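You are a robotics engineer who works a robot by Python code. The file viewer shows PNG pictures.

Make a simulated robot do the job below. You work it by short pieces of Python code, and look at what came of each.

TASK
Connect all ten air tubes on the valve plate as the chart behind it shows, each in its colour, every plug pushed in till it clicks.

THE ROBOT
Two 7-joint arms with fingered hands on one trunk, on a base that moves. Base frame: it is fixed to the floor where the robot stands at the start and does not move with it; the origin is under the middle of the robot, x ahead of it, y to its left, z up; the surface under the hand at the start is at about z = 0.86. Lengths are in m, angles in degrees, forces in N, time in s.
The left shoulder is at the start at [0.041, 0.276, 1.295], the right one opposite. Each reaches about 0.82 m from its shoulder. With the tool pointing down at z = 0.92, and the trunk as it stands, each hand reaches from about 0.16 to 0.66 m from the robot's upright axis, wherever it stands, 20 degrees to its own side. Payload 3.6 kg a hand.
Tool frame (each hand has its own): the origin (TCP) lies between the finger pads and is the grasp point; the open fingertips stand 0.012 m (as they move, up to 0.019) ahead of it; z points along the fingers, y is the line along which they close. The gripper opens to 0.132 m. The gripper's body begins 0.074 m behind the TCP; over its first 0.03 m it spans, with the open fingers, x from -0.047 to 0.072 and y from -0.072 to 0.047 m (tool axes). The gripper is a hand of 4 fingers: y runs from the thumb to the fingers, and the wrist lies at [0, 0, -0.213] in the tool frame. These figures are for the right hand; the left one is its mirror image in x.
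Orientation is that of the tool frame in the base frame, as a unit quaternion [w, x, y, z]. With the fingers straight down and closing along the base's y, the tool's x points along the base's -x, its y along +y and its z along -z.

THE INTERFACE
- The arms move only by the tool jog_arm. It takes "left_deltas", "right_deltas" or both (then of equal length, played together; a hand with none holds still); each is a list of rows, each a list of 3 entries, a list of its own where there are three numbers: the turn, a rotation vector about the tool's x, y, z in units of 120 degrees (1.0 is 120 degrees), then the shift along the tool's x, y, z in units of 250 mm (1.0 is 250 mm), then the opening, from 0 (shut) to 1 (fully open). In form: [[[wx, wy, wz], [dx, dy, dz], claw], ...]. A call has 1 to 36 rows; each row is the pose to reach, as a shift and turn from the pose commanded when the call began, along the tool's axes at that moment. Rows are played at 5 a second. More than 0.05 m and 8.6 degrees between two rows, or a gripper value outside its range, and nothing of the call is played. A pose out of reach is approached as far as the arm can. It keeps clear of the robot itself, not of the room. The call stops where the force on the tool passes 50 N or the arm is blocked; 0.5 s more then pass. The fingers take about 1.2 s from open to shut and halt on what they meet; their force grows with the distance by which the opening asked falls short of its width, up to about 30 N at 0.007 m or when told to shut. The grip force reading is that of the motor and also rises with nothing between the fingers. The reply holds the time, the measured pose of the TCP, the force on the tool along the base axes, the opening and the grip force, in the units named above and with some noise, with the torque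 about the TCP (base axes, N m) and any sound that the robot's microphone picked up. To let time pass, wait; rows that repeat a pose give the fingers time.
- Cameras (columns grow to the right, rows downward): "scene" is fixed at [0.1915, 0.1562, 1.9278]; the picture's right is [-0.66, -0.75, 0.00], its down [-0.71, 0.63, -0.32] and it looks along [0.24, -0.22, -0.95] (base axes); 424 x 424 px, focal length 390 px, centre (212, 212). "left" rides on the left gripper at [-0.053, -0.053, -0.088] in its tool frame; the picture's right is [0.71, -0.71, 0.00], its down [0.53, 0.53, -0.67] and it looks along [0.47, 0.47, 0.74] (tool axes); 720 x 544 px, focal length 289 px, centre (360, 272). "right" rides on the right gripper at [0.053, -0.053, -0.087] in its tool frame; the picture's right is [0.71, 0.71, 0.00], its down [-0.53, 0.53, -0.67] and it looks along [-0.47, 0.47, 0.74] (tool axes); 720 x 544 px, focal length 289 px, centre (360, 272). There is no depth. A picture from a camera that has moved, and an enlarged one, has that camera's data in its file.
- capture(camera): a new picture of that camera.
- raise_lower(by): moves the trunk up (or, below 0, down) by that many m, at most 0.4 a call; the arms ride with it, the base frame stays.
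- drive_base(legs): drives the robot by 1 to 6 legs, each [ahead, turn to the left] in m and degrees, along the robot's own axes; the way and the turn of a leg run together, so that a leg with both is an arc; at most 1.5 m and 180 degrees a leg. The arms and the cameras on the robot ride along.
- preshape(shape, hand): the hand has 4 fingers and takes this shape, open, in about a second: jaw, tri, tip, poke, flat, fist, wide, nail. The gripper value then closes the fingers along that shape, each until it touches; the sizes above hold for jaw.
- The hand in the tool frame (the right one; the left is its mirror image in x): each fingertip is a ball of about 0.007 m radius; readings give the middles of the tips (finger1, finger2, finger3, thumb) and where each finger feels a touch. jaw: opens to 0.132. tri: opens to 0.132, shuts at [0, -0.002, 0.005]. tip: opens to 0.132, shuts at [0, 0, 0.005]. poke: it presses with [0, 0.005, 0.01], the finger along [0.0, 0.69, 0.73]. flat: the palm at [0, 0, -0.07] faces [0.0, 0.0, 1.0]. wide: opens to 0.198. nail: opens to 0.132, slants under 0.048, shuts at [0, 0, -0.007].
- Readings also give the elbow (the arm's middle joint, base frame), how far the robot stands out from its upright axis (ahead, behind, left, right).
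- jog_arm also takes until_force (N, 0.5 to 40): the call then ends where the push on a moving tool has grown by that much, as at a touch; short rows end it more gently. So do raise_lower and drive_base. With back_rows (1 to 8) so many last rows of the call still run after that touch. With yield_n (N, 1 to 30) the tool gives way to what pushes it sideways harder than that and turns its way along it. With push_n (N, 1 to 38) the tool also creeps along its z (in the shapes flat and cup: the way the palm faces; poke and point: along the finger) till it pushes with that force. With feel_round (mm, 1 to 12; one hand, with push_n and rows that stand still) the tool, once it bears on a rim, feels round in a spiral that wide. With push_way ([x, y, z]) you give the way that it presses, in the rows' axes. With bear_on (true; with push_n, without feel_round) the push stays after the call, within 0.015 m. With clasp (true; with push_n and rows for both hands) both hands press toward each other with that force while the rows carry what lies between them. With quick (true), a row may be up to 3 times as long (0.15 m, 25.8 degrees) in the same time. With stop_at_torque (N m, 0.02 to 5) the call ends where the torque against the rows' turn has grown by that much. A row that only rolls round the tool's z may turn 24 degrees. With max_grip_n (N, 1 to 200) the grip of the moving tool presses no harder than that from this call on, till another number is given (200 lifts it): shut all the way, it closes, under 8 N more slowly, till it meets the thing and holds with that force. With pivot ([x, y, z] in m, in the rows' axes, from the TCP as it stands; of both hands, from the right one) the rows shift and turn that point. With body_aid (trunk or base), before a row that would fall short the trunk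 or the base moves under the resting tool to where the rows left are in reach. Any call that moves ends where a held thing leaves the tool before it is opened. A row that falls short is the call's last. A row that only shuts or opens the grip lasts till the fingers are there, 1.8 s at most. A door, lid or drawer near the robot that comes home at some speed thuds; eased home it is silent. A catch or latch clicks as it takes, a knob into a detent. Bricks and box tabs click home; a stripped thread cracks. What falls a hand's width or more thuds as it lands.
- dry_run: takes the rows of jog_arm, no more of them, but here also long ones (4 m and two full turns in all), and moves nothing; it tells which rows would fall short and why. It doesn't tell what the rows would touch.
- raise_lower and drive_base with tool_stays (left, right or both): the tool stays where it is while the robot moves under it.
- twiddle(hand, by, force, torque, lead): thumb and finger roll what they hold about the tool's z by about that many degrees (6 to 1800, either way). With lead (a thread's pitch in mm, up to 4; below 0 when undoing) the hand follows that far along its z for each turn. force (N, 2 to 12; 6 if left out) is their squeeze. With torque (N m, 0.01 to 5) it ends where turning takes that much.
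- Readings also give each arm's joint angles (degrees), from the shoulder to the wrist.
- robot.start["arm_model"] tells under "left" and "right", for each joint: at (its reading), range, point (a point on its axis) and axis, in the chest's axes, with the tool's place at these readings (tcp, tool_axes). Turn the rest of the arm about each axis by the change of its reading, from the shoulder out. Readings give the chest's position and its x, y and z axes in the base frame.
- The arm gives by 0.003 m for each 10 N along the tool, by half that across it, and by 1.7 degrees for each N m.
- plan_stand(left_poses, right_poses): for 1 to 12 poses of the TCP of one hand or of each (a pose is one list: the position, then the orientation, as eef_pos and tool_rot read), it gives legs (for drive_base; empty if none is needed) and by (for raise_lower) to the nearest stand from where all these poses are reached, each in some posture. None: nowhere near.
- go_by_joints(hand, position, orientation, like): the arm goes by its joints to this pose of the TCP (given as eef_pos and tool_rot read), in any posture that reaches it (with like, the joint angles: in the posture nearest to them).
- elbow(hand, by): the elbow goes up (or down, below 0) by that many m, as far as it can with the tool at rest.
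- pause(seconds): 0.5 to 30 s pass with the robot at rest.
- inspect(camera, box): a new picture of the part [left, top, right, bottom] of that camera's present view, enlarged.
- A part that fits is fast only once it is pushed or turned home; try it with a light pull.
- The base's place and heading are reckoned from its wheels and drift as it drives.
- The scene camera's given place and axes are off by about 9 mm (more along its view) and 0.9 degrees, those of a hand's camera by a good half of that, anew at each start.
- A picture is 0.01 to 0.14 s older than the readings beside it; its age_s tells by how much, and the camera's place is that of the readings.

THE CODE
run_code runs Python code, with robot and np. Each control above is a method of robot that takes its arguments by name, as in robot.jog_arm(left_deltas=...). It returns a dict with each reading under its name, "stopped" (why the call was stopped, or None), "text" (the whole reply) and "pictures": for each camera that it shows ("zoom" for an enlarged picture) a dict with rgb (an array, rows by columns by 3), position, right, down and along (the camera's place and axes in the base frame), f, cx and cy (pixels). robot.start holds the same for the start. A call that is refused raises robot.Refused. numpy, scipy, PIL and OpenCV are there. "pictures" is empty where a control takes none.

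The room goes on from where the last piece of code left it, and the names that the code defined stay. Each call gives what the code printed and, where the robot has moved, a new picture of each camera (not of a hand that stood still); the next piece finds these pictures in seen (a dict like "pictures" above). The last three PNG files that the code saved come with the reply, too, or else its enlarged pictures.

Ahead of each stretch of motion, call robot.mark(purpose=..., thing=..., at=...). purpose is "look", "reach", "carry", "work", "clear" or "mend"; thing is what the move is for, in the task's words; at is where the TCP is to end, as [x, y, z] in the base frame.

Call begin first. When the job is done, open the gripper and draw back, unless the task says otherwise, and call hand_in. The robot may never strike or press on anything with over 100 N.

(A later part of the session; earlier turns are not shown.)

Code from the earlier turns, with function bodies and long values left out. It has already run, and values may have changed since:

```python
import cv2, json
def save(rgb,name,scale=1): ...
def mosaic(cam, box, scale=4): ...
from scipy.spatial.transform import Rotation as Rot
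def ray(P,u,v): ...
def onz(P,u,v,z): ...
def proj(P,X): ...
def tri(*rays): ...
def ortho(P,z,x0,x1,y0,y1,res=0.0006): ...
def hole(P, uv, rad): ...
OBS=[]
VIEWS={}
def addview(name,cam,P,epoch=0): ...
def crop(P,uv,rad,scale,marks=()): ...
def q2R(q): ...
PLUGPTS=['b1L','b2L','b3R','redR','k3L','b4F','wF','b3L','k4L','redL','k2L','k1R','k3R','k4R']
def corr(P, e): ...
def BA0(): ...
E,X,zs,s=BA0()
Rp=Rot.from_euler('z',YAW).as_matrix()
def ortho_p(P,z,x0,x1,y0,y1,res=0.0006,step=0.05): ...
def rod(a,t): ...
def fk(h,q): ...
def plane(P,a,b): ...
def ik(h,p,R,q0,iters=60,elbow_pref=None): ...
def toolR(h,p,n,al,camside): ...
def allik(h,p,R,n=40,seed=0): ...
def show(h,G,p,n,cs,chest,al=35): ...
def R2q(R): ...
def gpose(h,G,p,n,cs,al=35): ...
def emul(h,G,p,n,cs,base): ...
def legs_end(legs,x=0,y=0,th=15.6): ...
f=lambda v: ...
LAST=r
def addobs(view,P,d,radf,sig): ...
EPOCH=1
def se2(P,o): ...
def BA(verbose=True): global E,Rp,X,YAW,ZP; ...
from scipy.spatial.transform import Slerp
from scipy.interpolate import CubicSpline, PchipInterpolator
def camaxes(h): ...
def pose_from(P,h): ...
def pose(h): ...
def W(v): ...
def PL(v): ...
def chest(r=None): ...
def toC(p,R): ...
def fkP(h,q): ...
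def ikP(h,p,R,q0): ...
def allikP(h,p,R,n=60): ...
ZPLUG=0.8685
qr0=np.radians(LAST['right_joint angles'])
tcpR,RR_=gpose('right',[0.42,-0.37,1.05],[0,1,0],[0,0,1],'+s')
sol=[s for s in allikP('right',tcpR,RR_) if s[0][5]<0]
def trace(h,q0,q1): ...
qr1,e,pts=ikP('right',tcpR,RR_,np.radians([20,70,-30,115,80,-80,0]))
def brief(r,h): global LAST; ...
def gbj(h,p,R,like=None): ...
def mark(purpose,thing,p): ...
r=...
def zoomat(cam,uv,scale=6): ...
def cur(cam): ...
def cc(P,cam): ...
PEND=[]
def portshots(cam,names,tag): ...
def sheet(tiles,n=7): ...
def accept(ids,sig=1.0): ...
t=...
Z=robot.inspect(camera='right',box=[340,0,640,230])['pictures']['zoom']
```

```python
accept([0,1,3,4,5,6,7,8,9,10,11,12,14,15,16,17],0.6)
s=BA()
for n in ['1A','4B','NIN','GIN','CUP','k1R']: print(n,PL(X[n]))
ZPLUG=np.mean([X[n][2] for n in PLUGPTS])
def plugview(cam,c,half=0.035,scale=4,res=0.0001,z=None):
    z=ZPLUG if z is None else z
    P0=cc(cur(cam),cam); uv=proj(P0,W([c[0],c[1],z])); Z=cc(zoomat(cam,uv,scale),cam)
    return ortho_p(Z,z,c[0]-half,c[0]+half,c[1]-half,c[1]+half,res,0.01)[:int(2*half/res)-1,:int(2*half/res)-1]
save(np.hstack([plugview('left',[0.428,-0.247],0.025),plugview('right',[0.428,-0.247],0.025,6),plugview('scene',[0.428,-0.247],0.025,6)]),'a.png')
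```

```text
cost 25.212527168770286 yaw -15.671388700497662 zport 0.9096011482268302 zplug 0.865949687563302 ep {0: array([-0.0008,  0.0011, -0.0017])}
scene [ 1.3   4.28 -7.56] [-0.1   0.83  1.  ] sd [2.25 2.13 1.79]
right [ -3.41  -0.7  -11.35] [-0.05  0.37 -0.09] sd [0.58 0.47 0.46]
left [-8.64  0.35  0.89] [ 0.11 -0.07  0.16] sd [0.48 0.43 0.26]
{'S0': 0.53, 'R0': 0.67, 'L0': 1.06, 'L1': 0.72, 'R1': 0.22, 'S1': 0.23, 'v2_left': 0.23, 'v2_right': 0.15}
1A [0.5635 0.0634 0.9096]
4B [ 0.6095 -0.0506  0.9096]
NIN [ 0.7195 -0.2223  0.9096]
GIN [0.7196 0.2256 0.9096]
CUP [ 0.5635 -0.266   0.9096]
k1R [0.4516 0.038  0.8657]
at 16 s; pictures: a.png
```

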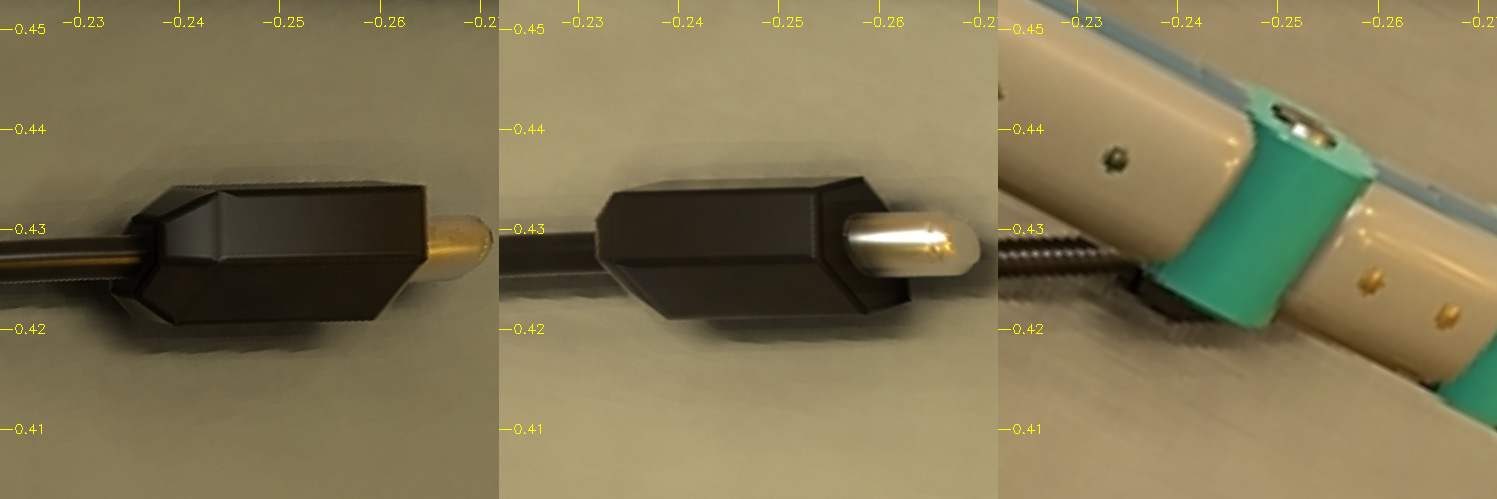

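```python
ZT=0.860
def ztip(r): return -0.069+np.sqrt(0.081**2-(r-0.040)**2)
def claw(a): return float(np.clip((2*a*np.sqrt(2)-0.014)/0.132,0,1))
def bpose(h,B,p,n,cs,a,al=35):
    R,s,t,z=toolR(h,p,n,al,cs); return np.array(B)+a*t-ztip(a*np.sqrt(2))*z,R
def poseP(h):
    p,R=pose(h); return PL(p),Rp.T@R
CLAW={'left':1.0,'right':1.0}
def rows_from(p0,R0,poses,claws):
    out=[]
    for (p,R),c in zip(poses,claws):
        w=np.degrees(Rot.from_matrix(R0.T@R).as_rotvec())/120; d=R0.T@(p-p0)/0.25
        out.append([[float(v) for v in w],[float(v) for v in d],float(c)])
    return out
def spline(p0,R0,wps,c0,dmax=0.035,amax=7.0,nmin=2,ease=True):
    # wps: list of (p,R,claw); smooth path through them
    ps=np.array([p0]+[w[0] for w in wps]); Rs=Rot.from_matrix([R0]+[w[1] for w in wps]); cs=np.array([c0]+[w[2] for w in wps])
    seg=np.array([max(np.linalg.norm(ps[i+1]-ps[i])/dmax,np.degrees((Rs[i].inv()*Rs[i+1]).magnitude())/amax,0.3) for i in range(len(wps))])
    T=np.concatenate([[0],np.cumsum(seg)])
    fp=PchipInterpolator(T,ps) if len(T)>2 else (lambda u:np.array([np.interp(u,T,ps[:,k]) for k in range(3)]).T)
    sl=Slerp(T,Rs)
    uu=np.linspace(0,T[-1],400); P=fp(uu); RR=sl(uu)
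    ds=np.maximum(np.linalg.norm(np.diff(P,axis=0),axis=1)/dmax,np.degrees((RR[:-1].inv()*RR[1:]).magnitude())/amax)+1e-9
    S=np.concatenate([[0],np.cumsum(ds)]); L=S[-1]
    n=max(nmin,int(np.ceil(L+(1.6 if ease else 0))))
    v=np.ones(n)
    if ease and n>=3:
        v[0]=0.5; v[-1]=0.3
        if n>=4: v[-2]=0.7
    sv=np.cumsum(v)/v.sum()*L; u=np.clip(np.interp(sv,S,uu),0,T[-1]); u[-1]=T[-1]
    cl=np.interp(u,T,cs)
    # no opening steps under 3 mm
    out=[];last=c0
    for c in cl:
        if abs(c-last)>=0.03 and (abs(c-cs[-1])>=0.03 or c==cs[-1]): last=c
        out.append(last)
    out[-1]=cs[-1]
    return [(fp(np.array([x]))[0],sl([x]).as_matrix()[0]) for x in u],out
def move(h,wps,hold=0,dmax=0.035,amax=7.0,nmin=2,ease=True,dry=False,**kw):
    p0,R0=poseP(h)
    wps=[(np.array(w[0],float),w[1],(w[2] if len(w)>2 and w[2] is not None else CLAW[h])) for w in wps]
    poses,cl=spline(p0,R0,wps,CLAW[h],dmax,amax,nmin,ease)
    poses+= [poses[-1]]*hold; cl+=[cl[-1]]*hold
    rows=rows_from(p0,R0,poses,cl)
    if dry: 
        r=robot.dry_run(**{h+'_deltas':rows}); print(len(rows),'rows;',r['text']); return r
    r=robot.jog_arm(**{h+'_deltas':rows},**kw); CLAW[h]=cl[-1]; brief(r,h)
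    p1,R1=poseP(h); print('  err mm',((p1-wps[-1][0])*1000).round(1),'deg',np.degrees(Rot.from_matrix(R1@wps[-1][1].T).as_rotvec()).round(2))
    return r
h='left'; pdir=np.array([0.017,-1,0]); UP=np.array([0,0,1.])
G=np.array([0.4277,-0.244,ZT+0.007])
AO=0.018
Bo=G-pdir/np.linalg.norm(pdir)*0.0
p1,R1=bpose(h,Bo+[0,0.012,0.045],pdir,UP,'-s',AO)
p2,R2=bpose(h,Bo+[0,0,0.012],pdir,UP,'-s',AO)
move(h,[(p1,R1,claw(AO)),(p2,R2,claw(AO))],dmax=0.02,dry=True)
mark('reach','black tube for VALVE 4B - NEST IN',p2)
r=move(h,[(p1,R1,claw(AO)),(p2,R2,claw(AO))],dmax=0.015)
print(r['left_fingertips'],claw(AO))
```

```text
7 rows; every row is in reach
left fingertips at the last pose, as now bent (base frame): [[0.288, -0.372, 0.94], [0.388, -0.398, 0.94], [0.403, -0.341, 0.856], [0.304, -0.315, 0.855]]
t 18.3 stopped: None
left tcp [ 0.4291 -0.2453  0.9012] F [-0.6  0.3  0.3] w 0.0352 grip 0.1 q [40.2, 9.7, -70.4, 90.1, 50.8, -36.9, 31.5] elbow [0.365 0.212 1.04 ]
  > left joints allow a turn about the tool's z of: [300.0, -100.0]
  err mm [-0.1 -1.5  1.2] deg [-0.07 -0.26 -0.34]
[[-0.0129, -0.0001, 0.0003], [-0.0005, 0.0123, 0.0005], [0.0128, 0.0002, 0.0012], [0.0002, -0.0195, 0.0023]] 0.27963400185932896
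at 18 s; pictures: scene, left
```

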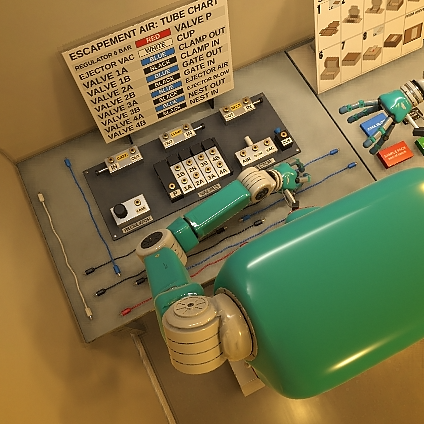

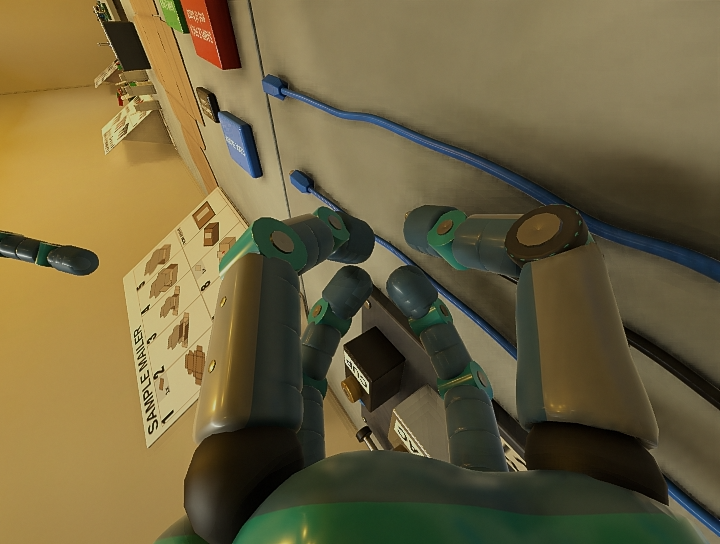

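```python
print(r['text'])
pL,RL=poseP('left')
P0=cc(cur('right'),'right'); uv=proj(P0,W(pL-0.03*RL[:,2])); ZR=cc(zoomat('right',uv,4),'right')
P0=cc(cur('scene'),'scene'); uv=proj(P0,W(pL-0.03*RL[:,2])); ZS=cc(zoomat('scene',uv,6),'scene')
ZL=cc(robot.inspect(camera='left',box=[170,140,670,518])['pictures']['zoom'],'left')
def drawpts(P,pts,scale=1,col=(0,255,0),rad=None):
    im=cv2.resize(P['rgb'],None,fx=scale,fy=scale,interpolation=cv2.INTER_CUBIC) if scale!=1 else P['rgb'].copy()
    for x in pts:
        u=proj(P,W(x))*scale; cv2.drawMarker(im,(int(u[0]),int(u[1])),col,cv2.MARKER_CROSS,10,1)
        if rad: cv2.circle(im,(int(u[0]),int(u[1])),int(rad*P['f']*scale/((W(x)-P['position'])@P['along'])),col,1)
    return im
tips=pL+np.array(r['left_fingertips'])@RL.T; print(tips)
save(drawpts(ZR,tips,2,rad=0.007),'a.png'); save(drawpts(ZS,tips,2,rad=0.007),'b.png'); save(drawpts(ZL,tips,2,rad=0.007),'c.png')
```

```text
time_s: 18.3
left_eef_pos: [0.3469, -0.3521, 0.9012]
left_tool_rot: [0.402, 0.857, 0.228, -0.229]
left_wrist_force: [-0.5, 0.5, 0.3]
left_torque: [0.0, 0.03, 0.0]
left_width: 0.0352
left_gripper_force: 0.1
left_shape: jaw
left_fingertips: [[-0.0129, -0.0001, 0.0003], [-0.0005, 0.0123, 0.0005], [0.0128, 0.0002, 0.0012], [0.0002, -0.0195, 0.0023]]
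left_joint angles: [40.2, 9.7, -70.4, 90.1, 50.8, -36.9, 31.5]
left_elbow: [0.4083, 0.1058, 1.0405]
right_eef_pos: [0.305, -0.4683, 1.0666]
right_tool_rot: [-0.116, 0.446, 0.766, 0.448]
right_wrist_force: [0.0, 0.0, 0.1]
right_torque: [0.03, 0.03, 0.01]
right_width: 0.1319
right_gripper_force: 0.0
right_shape: jaw
right_fingertips: [[0.072, -0.0004, 0.0049], [-0.0003, 0.0718, 0.0048], [-0.0719, -0.0005, 0.0052], [-0.0005, -0.0728, 0.0056]]
right_joint angles: [-1.6, 65.7, 1.5, 118.6, 118.4, -77.4, -22.1]
right_elbow: [-0.0296, -0.6516, 1.1494]
left joints allow a turn about the tool's z of: [300.0, -100.0]
trunk travel left (down, up): [-0.55, 0.126]
robot x, y, heading: [0.0938, -0.0933, -17.0]
stands out: [0.371, 0.259, 0.356, 0.643]
chest position: [0.0972, -0.097, 1.2722]
chest axes: [[0.956, -0.2934, -0.0047], [0.2934, 0.956, 0.0001], [0.0045, -0.0014, 1.0]]
[[ 0.4184 -0.2526  0.9083]
 [ 0.436  -0.2526  0.9082]
 [ 0.4368 -0.2428  0.8931]
 [ 0.4139 -0.2411  0.8883]]
at 18 s; pictures: a.png, b.png, c.png
```

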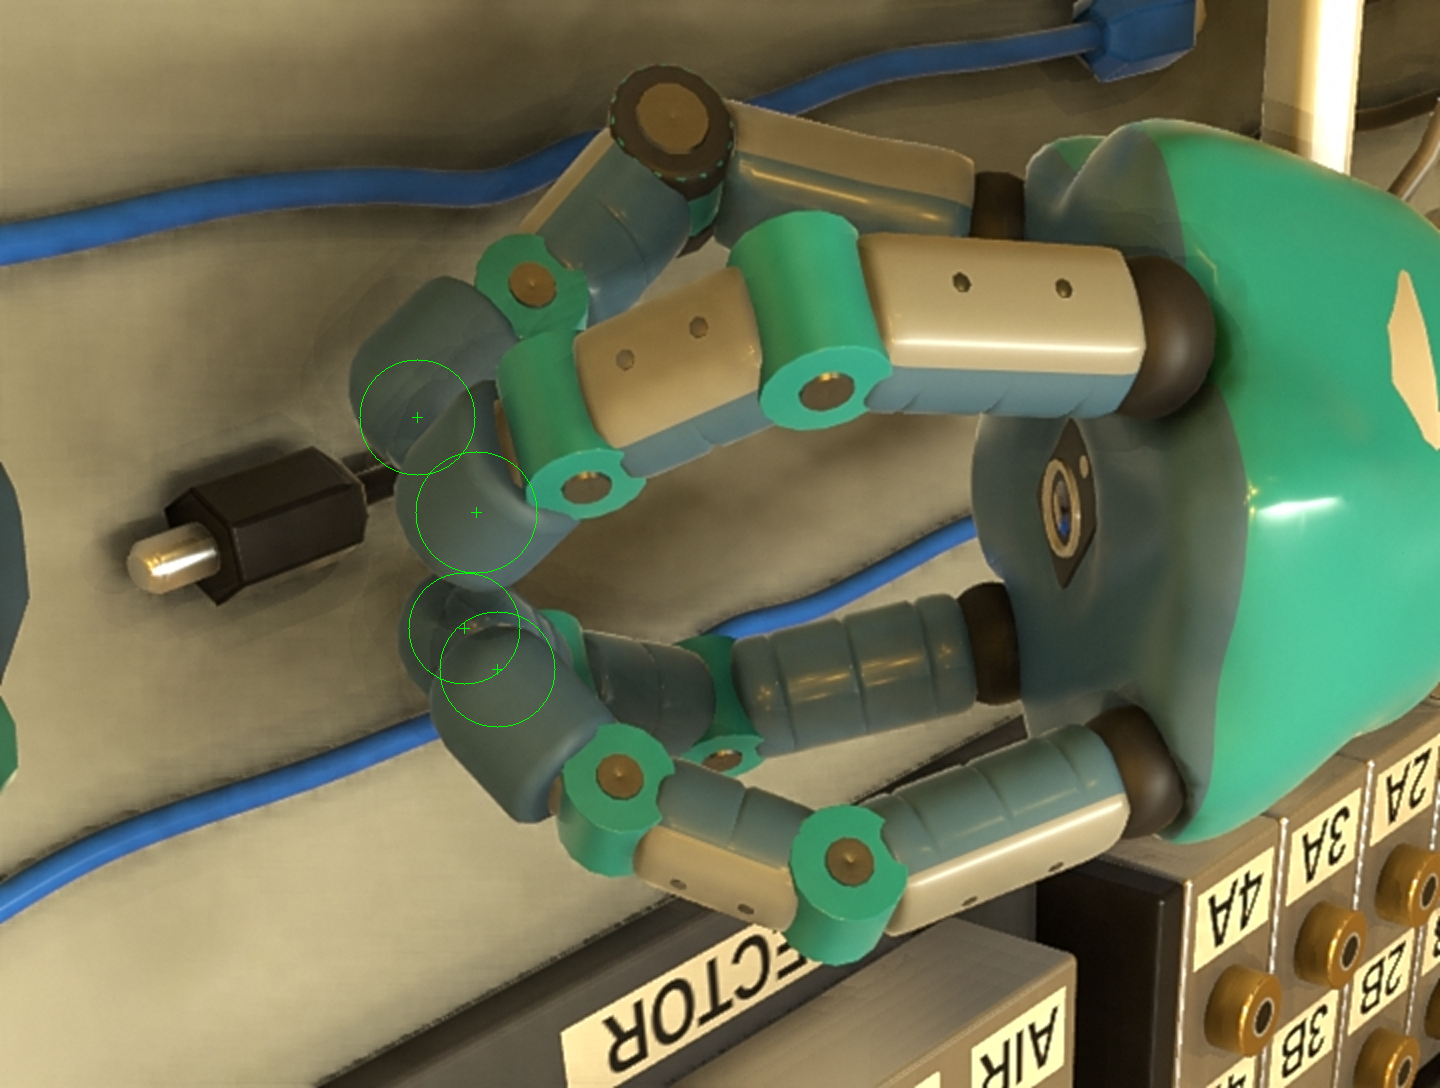

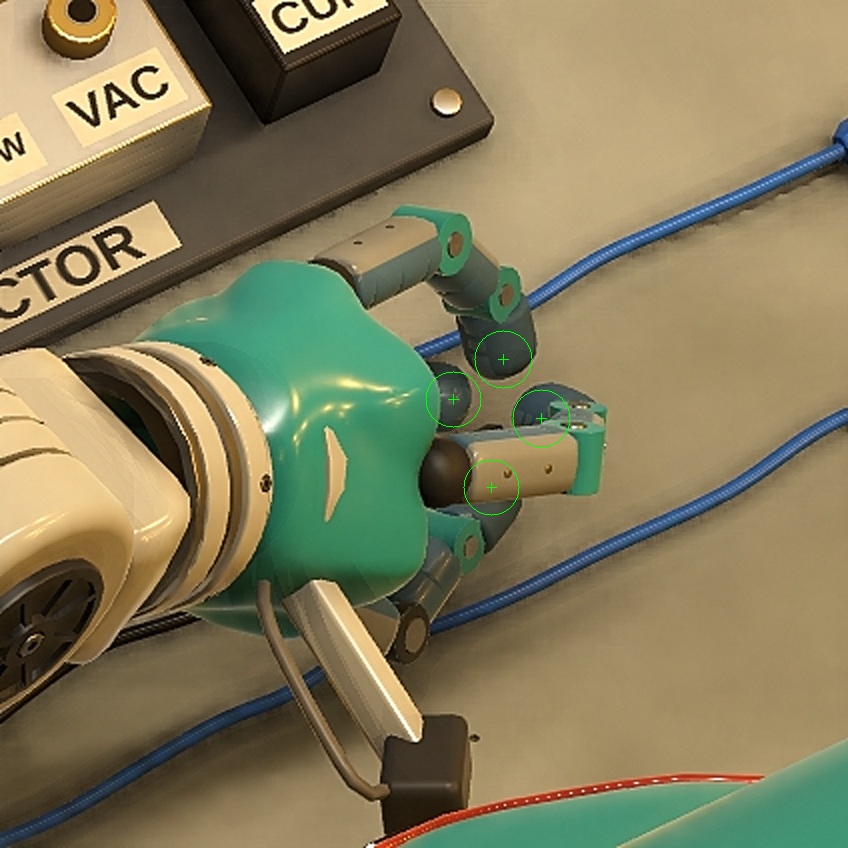

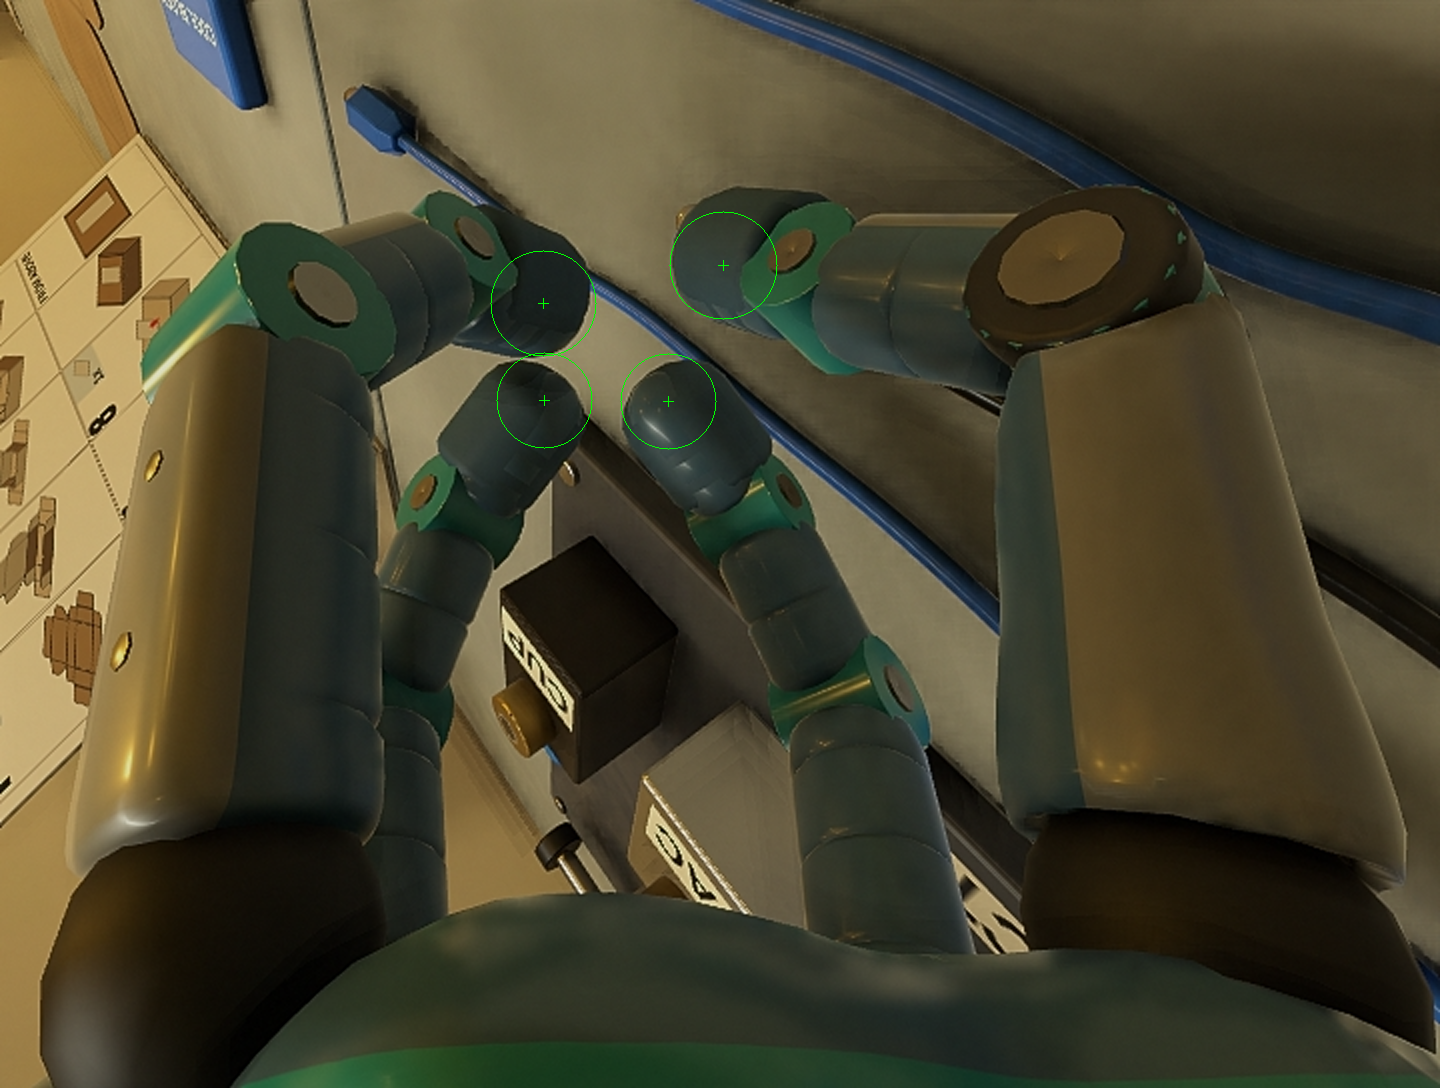

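```python
r=robot.pause(seconds=1.0); brief(r,'left'); print(r['left_fingertips'])
```

```text
t 19.3 stopped: None
left tcp [ 0.4311 -0.2457  0.8999] F [-0.3  0.6  0.2] w 0.0359 grip 0.0 q [40.2, 9.7, -70.4, 90.0, 50.9, -36.8, 31.4] elbow [0.365 0.212 1.04 ]
  > left_mean force: [-0.06, 0.46, 0.14]
  > right_mean force: [-0.01, 0.15, -0.02]
[[-0.0244, -0.0005, 0.0042], [-0.0002, 0.0252, 0.0055], [0.0257, 0.0001, 0.0051], [0.0001, -0.0252, 0.0054]]
at 19 s; pictures: scene
```

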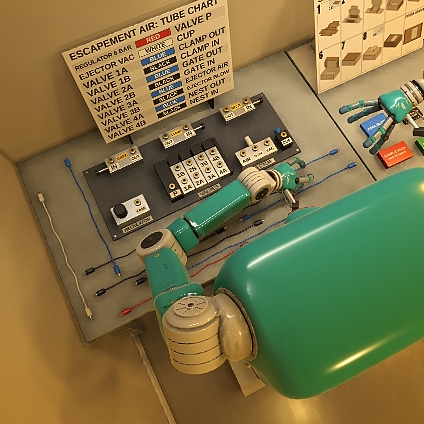

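```python
pL,RL=poseP('left')
P0=cc(cur('right'),'right'); uv=proj(P0,W(pL-0.03*RL[:,2])); ZR=cc(zoomat('right',uv,4),'right')
P0=cc(cur('scene'),'scene'); uv=proj(P0,W(pL-0.03*RL[:,2])); ZS=cc(zoomat('scene',uv,6),'scene')
ZL=cc(robot.inspect(camera='left',box=[170,140,670,518])['pictures']['zoom'],'left')
tips=pL+np.array(r['left_fingertips'])@RL.T; print(tips)
save(drawpts(ZR,tips,2,rad=0.007),'a.png'); save(drawpts(ZS,tips,2,rad=0.007),'b.png'); save(drawpts(ZL,tips,2,rad=0.007),'c.png')
```

```text
[[ 0.4104 -0.2604  0.9119]
 [ 0.4457 -0.2616  0.9122]
 [ 0.4461 -0.2407  0.8828]
 [ 0.4102 -0.2414  0.8827]]
at 19 s; pictures: a.png, b.png, c.png
```

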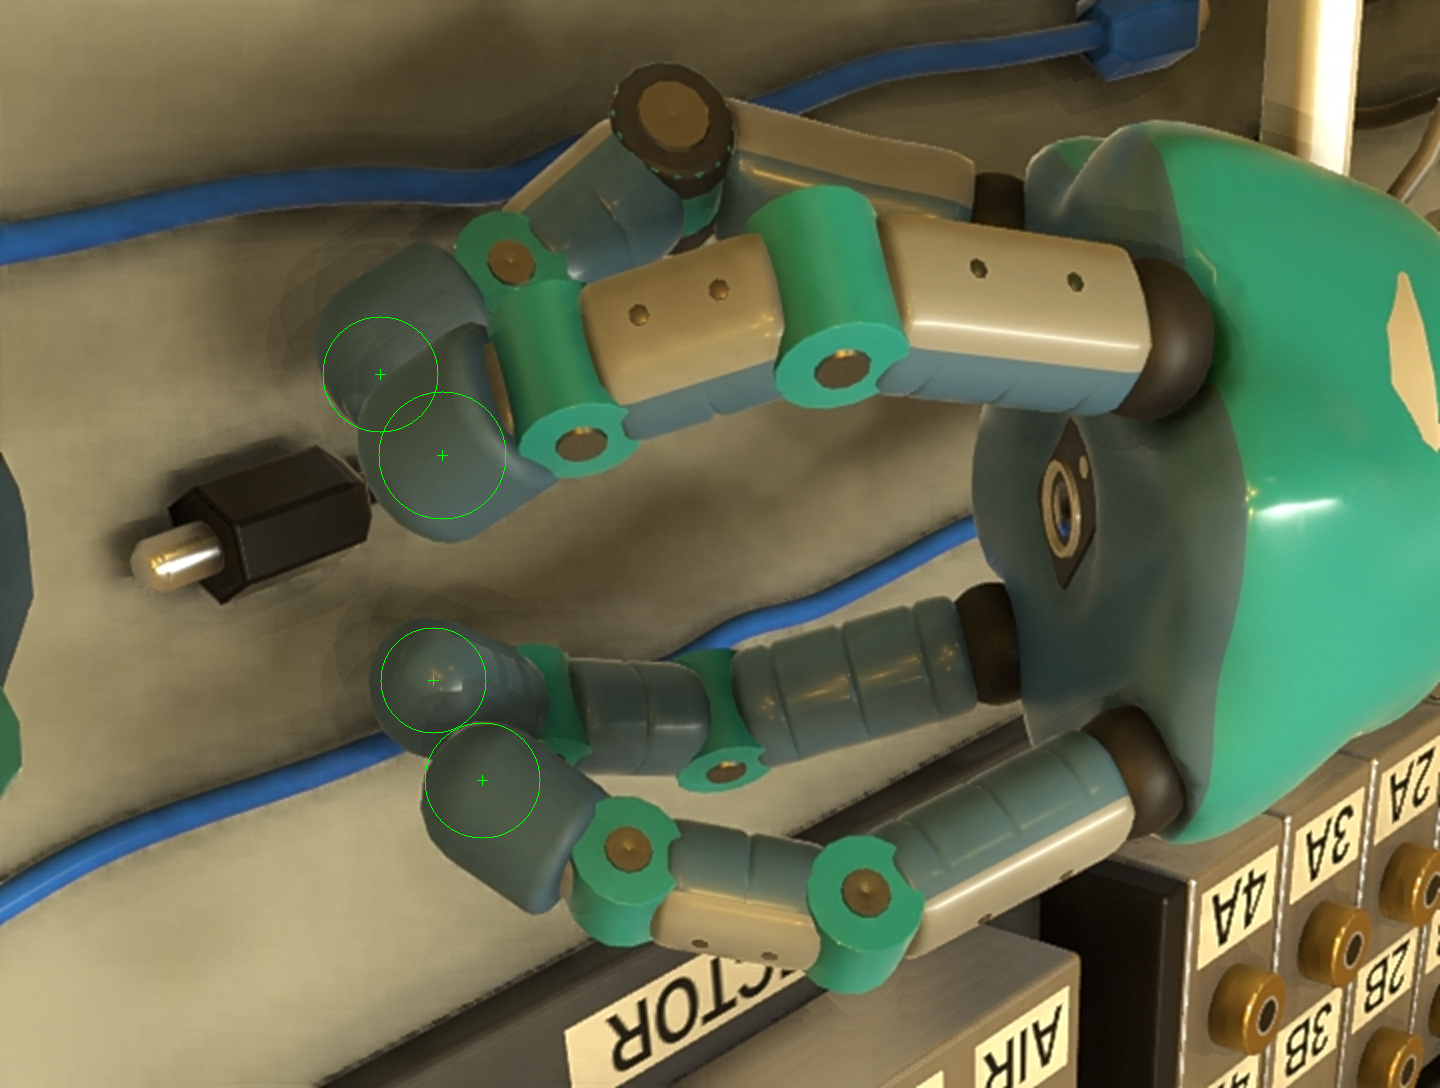

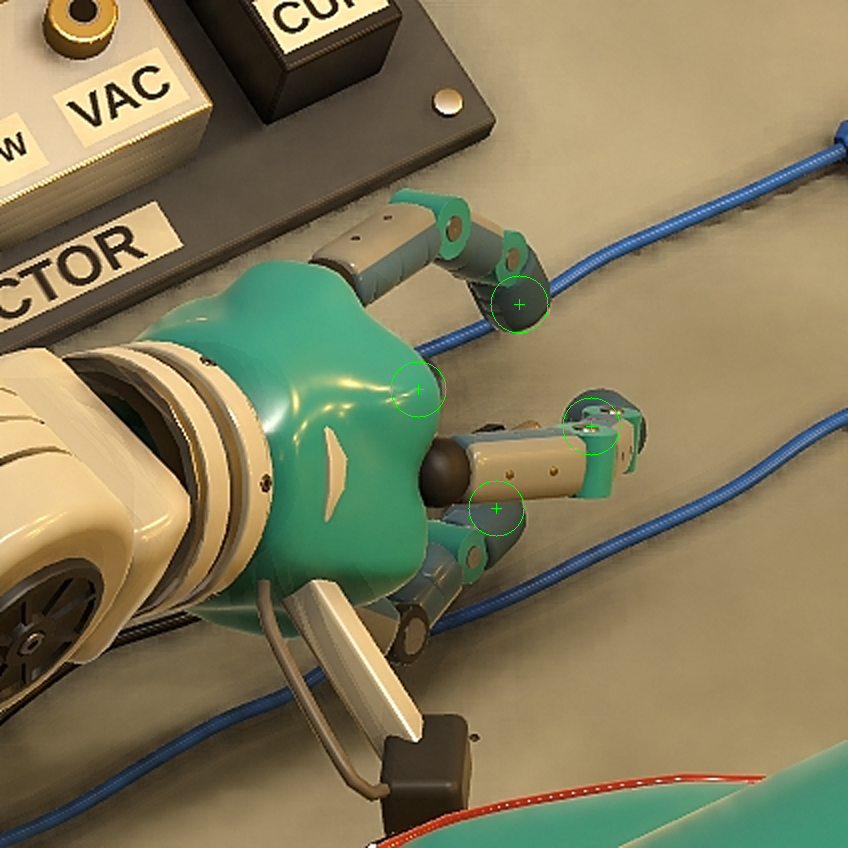

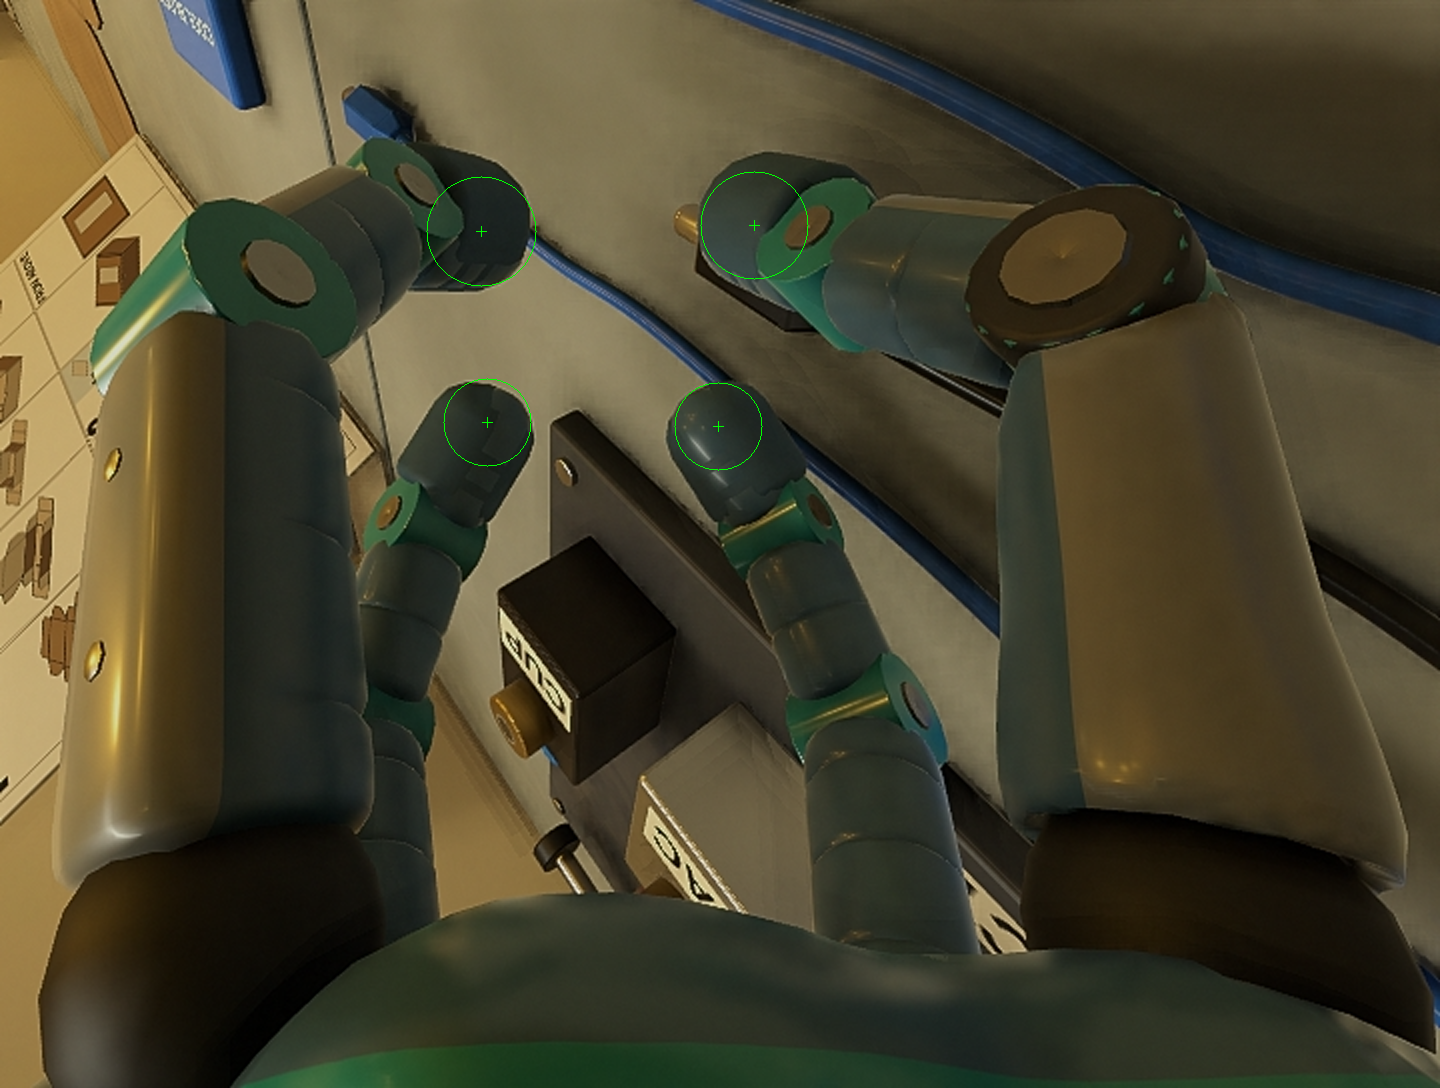

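```python
def T_(Xw): return ((PL(Xw)-pL)@RL*1000).round(1)
for n,obs in {'f2 knuckle':[(ZR,866,892),(ZS,455,231)],'f2 distal':[(ZR,628,847),(ZS,513,258)],
              'th knuckle':[(ZR,673,115),(ZS,414,634),(ZL,1062,255)],'th distal':[(ZR,511,262),(ZS,474,556),(ZL,808,226)],
              'f1 knuckle':[(ZR,843,368),(ZS,586,429)],'f1 base':[(ZR,1152,338),(ZS,447,471)]}.items():
    x,e=tri(*[ray(P,u/2,v/2) for P,u,v in obs]); print(n,T_(x),np.round(np.array(e)*1000,1),'z',x[2])
```

```text
f2 knuckle [ -6.8  47.7 -35.2] [0.2 0.2] z 0.9523511143062
f2 distal [-6.2 38.3 -8.5] [0.3 0.3] z 0.9312097937035413
th knuckle [ -7.2 -49.  -35.5] [0.1 0.5 0.5] z 0.8964617442898378
th distal [ -6.5 -33.2 -12. ] [0.1 0.5 0.5] z 0.8918218046189723
f1 knuckle [-47.    7.5 -35.2] [0. 0.] z 0.9521348729663962
f1 base [-36.8   1.2 -75.1] [0.3 0.3] z 0.965438458516214
at 19 s; pictures: none, as the robot has not moved
```

```python
print('settled err',((pL-p2)*1000).round(2),np.degrees(Rot.from_matrix(RL@R2.T).as_rotvec()).round(2))
def ztip(r): return 0.005
AL=42
CMD={'left':(p2,R2),'right':(tcpR,RR_)}
def move(h,wps,hold=0,dmax=0.035,amax=7.0,nmin=2,ease=True,dry=False,**kw):
    p0,R0=CMD[h]
    wps=[(np.array(w[0],float),w[1],(w[2] if len(w)>2 and w[2] is not None else CLAW[h])) for w in wps]
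    poses,cl=spline(p0,R0,wps,CLAW[h],dmax,amax,nmin,ease)
    poses+= [poses[-1]]*hold; cl+=[cl[-1]]*hold
    return play(h,poses,cl,dry,**kw)
def play(h,poses,cl,dry=False,**kw):
    p0,R0=CMD[h]
    rows=rows_from(p0,R0,poses,cl)
    if dry: 
        r=robot.dry_run(**{h+'_deltas':rows}); print(len(rows),'rows;',r['text']); return r
    r=robot.jog_arm(**{h+'_deltas':rows},**kw); CLAW[h]=cl[-1]; brief(r,h)
    p1,R1=poseP(h); print('  err mm',((p1-poses[-1][0])*1000).round(1),'deg',np.degrees(Rot.from_matrix(R1@poses[-1][1].T).as_rotvec()).round(2))
    CMD[h]=poses[-1] if r['stopped'] is None else (p1,R1)
    return r
def tipsP(h,r=None):
    p,R=poseP(h); return p+np.array((r or LAST)[h+'_fingertips'])@R.T
AO=0.0178
G=np.array([0.4277,-0.2445,ZT+0.007])
p3,R3=bpose('left',G+[0,0,0.006],pdir,UP,'-s',AO,AL)
p4,R4=bpose('left',G+[0,0,-0.001],pdir,UP,'-s',AO,AL)
r=move('left',[(p3,R3),(p4,R4)],dmax=0.006,until_force=3)
print(tipsP('left'))
```

```text
settled err [ 0.18 -1.47  0.64] [-0.05 -0.23 -0.33]
t 21.2 stopped: stopped in row 5 (left hand): the force on the tool changed by as much as was asked; the commanded pose now lies on the row's line, as far along as the tool got
left tcp [ 0.4303 -0.2541  0.8841] F [-0.5 -0.1  2.2] w 0.0362 grip 0.1 q [42.7, 6.0, -71.1, 85.7, 49.4, -42.7, 34.2] elbow [0.368 0.19  1.052]
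  > left_touch: [-, -, -, [0.004, -0.0254, 0.0128]]
  > left joints allow a turn about the tool's z of: [280.0, -80.0]
  > stopped in row 5 (left hand): the force on the tool changed by as much as was asked; the commanded pose now lies on the row's line, as far along as the tool got
  err mm [ 0.9 -1.3  1.6] deg [-0.14  0.08 -0.36]
[[ 0.4113 -0.2686  0.8939]
 [ 0.4466 -0.2699  0.8938]
 [ 0.4468 -0.2456  0.8672]
 [ 0.4108 -0.2463  0.8672]]
at 21 s; pictures: scene, left
```

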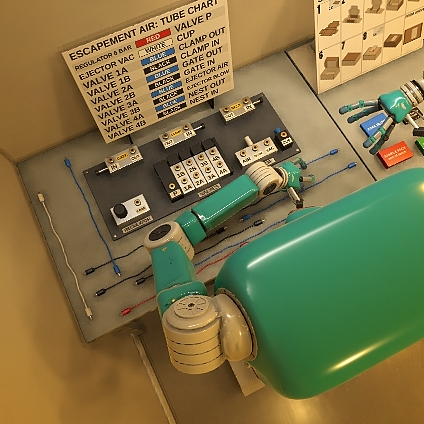

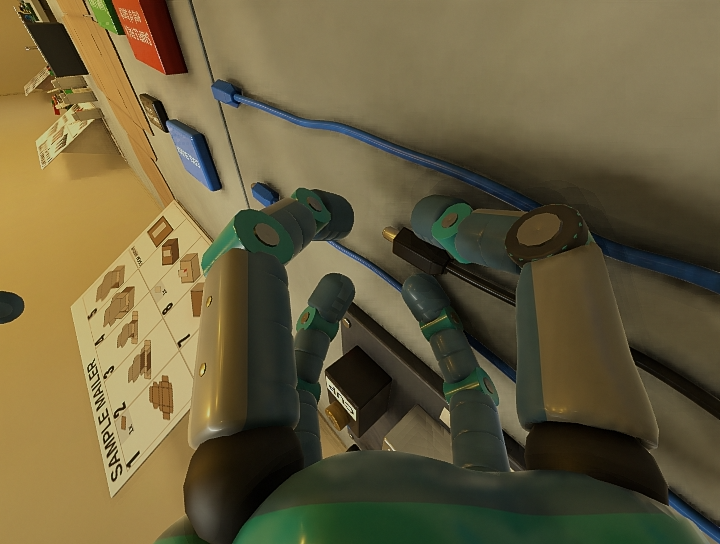

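```python
G=np.array([0.4277,-0.243,0.8677])
seq=[(0.0178,0.0178,0.0004),(0.016,0.016,0.0002),(0.0143,0.0143,0),(0.0139,0.010,0)]
poses=[bpose('left',G+[0,0,dz],pdir,UP,'-s',a,AL) for a,ac,dz in seq]; cl=[claw(ac) for a,ac,dz in seq]
poses+=[poses[-1]]*3; cl+=[cl[-1]]*3
r=play('left',poses,cl)
print(r['left_fingertips']); print(tipsP('left'))
def look3(h,names=('a.png','b.png','c.png'),pts=None,other=True):
    global ZO,ZS,ZH
    o='right' if h=='left' else 'left'
    p,R=poseP(h); c=W(p+0.005*R[:,2])
    tips=tipsP(h) if pts is None else pts
    ZH=cc(robot.inspect(camera=h,box=[270,170,470,321])['pictures']['zoom'],h)
    ZS=cc(zoomat('scene',proj(cc(cur('scene'),'scene'),c),6),'scene')
    save(drawpts(ZH,tips,2),names[0]); save(drawpts(ZS,tips,2),names[1])
    if other:
        ZO=cc(zoomat(o,proj(cc(cur(o),o),c),6),o); save(drawpts(ZO,tips,2),names[2])
look3('left')
```

```text
t 23.7 stopped: stopped in row 7 (left hand): the held thing left the tool; the commanded pose is now the measured one
left tcp [ 0.429  -0.2488  0.8854] F [-0.6  0.3  7.4] w 0.0137 grip 0.0 q [42.1, 6.8, -70.9, 87.3, 47.9, -43.2, 35.2] elbow [0.365 0.194 1.045]
  > left_mean force: [-0.02, 1.01, 4.77]
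  > left_touch: [-, -, [0.0095, -0.0035, 0.0083], -]
  > right_mean force: [-0.23, 0.09, -0.19]
  > left joints allow a turn about the tool's z of: [270.0, -80.0]
  > stopped in row 7 (left hand): the held thing left the tool; the commanded pose is now the measured one
  err mm [ 1.1 -1.1  3.7] deg [-0.32 -0.27  0.03]
[[-0.0124, -0.0002, 0.006], [0.0004, 0.0134, 0.0051], [0.0089, -0.0004, 0.0023], [-0.0004, -0.0142, 0.0047]]
[[ 0.4202 -0.2601  0.8875]
 [ 0.4388 -0.2595  0.8886]
 [ 0.4349 -0.247   0.8787]
 [ 0.4186 -0.2469  0.8746]]
at 24 s; pictures: scene, left, a.png, b.png, c.png
```

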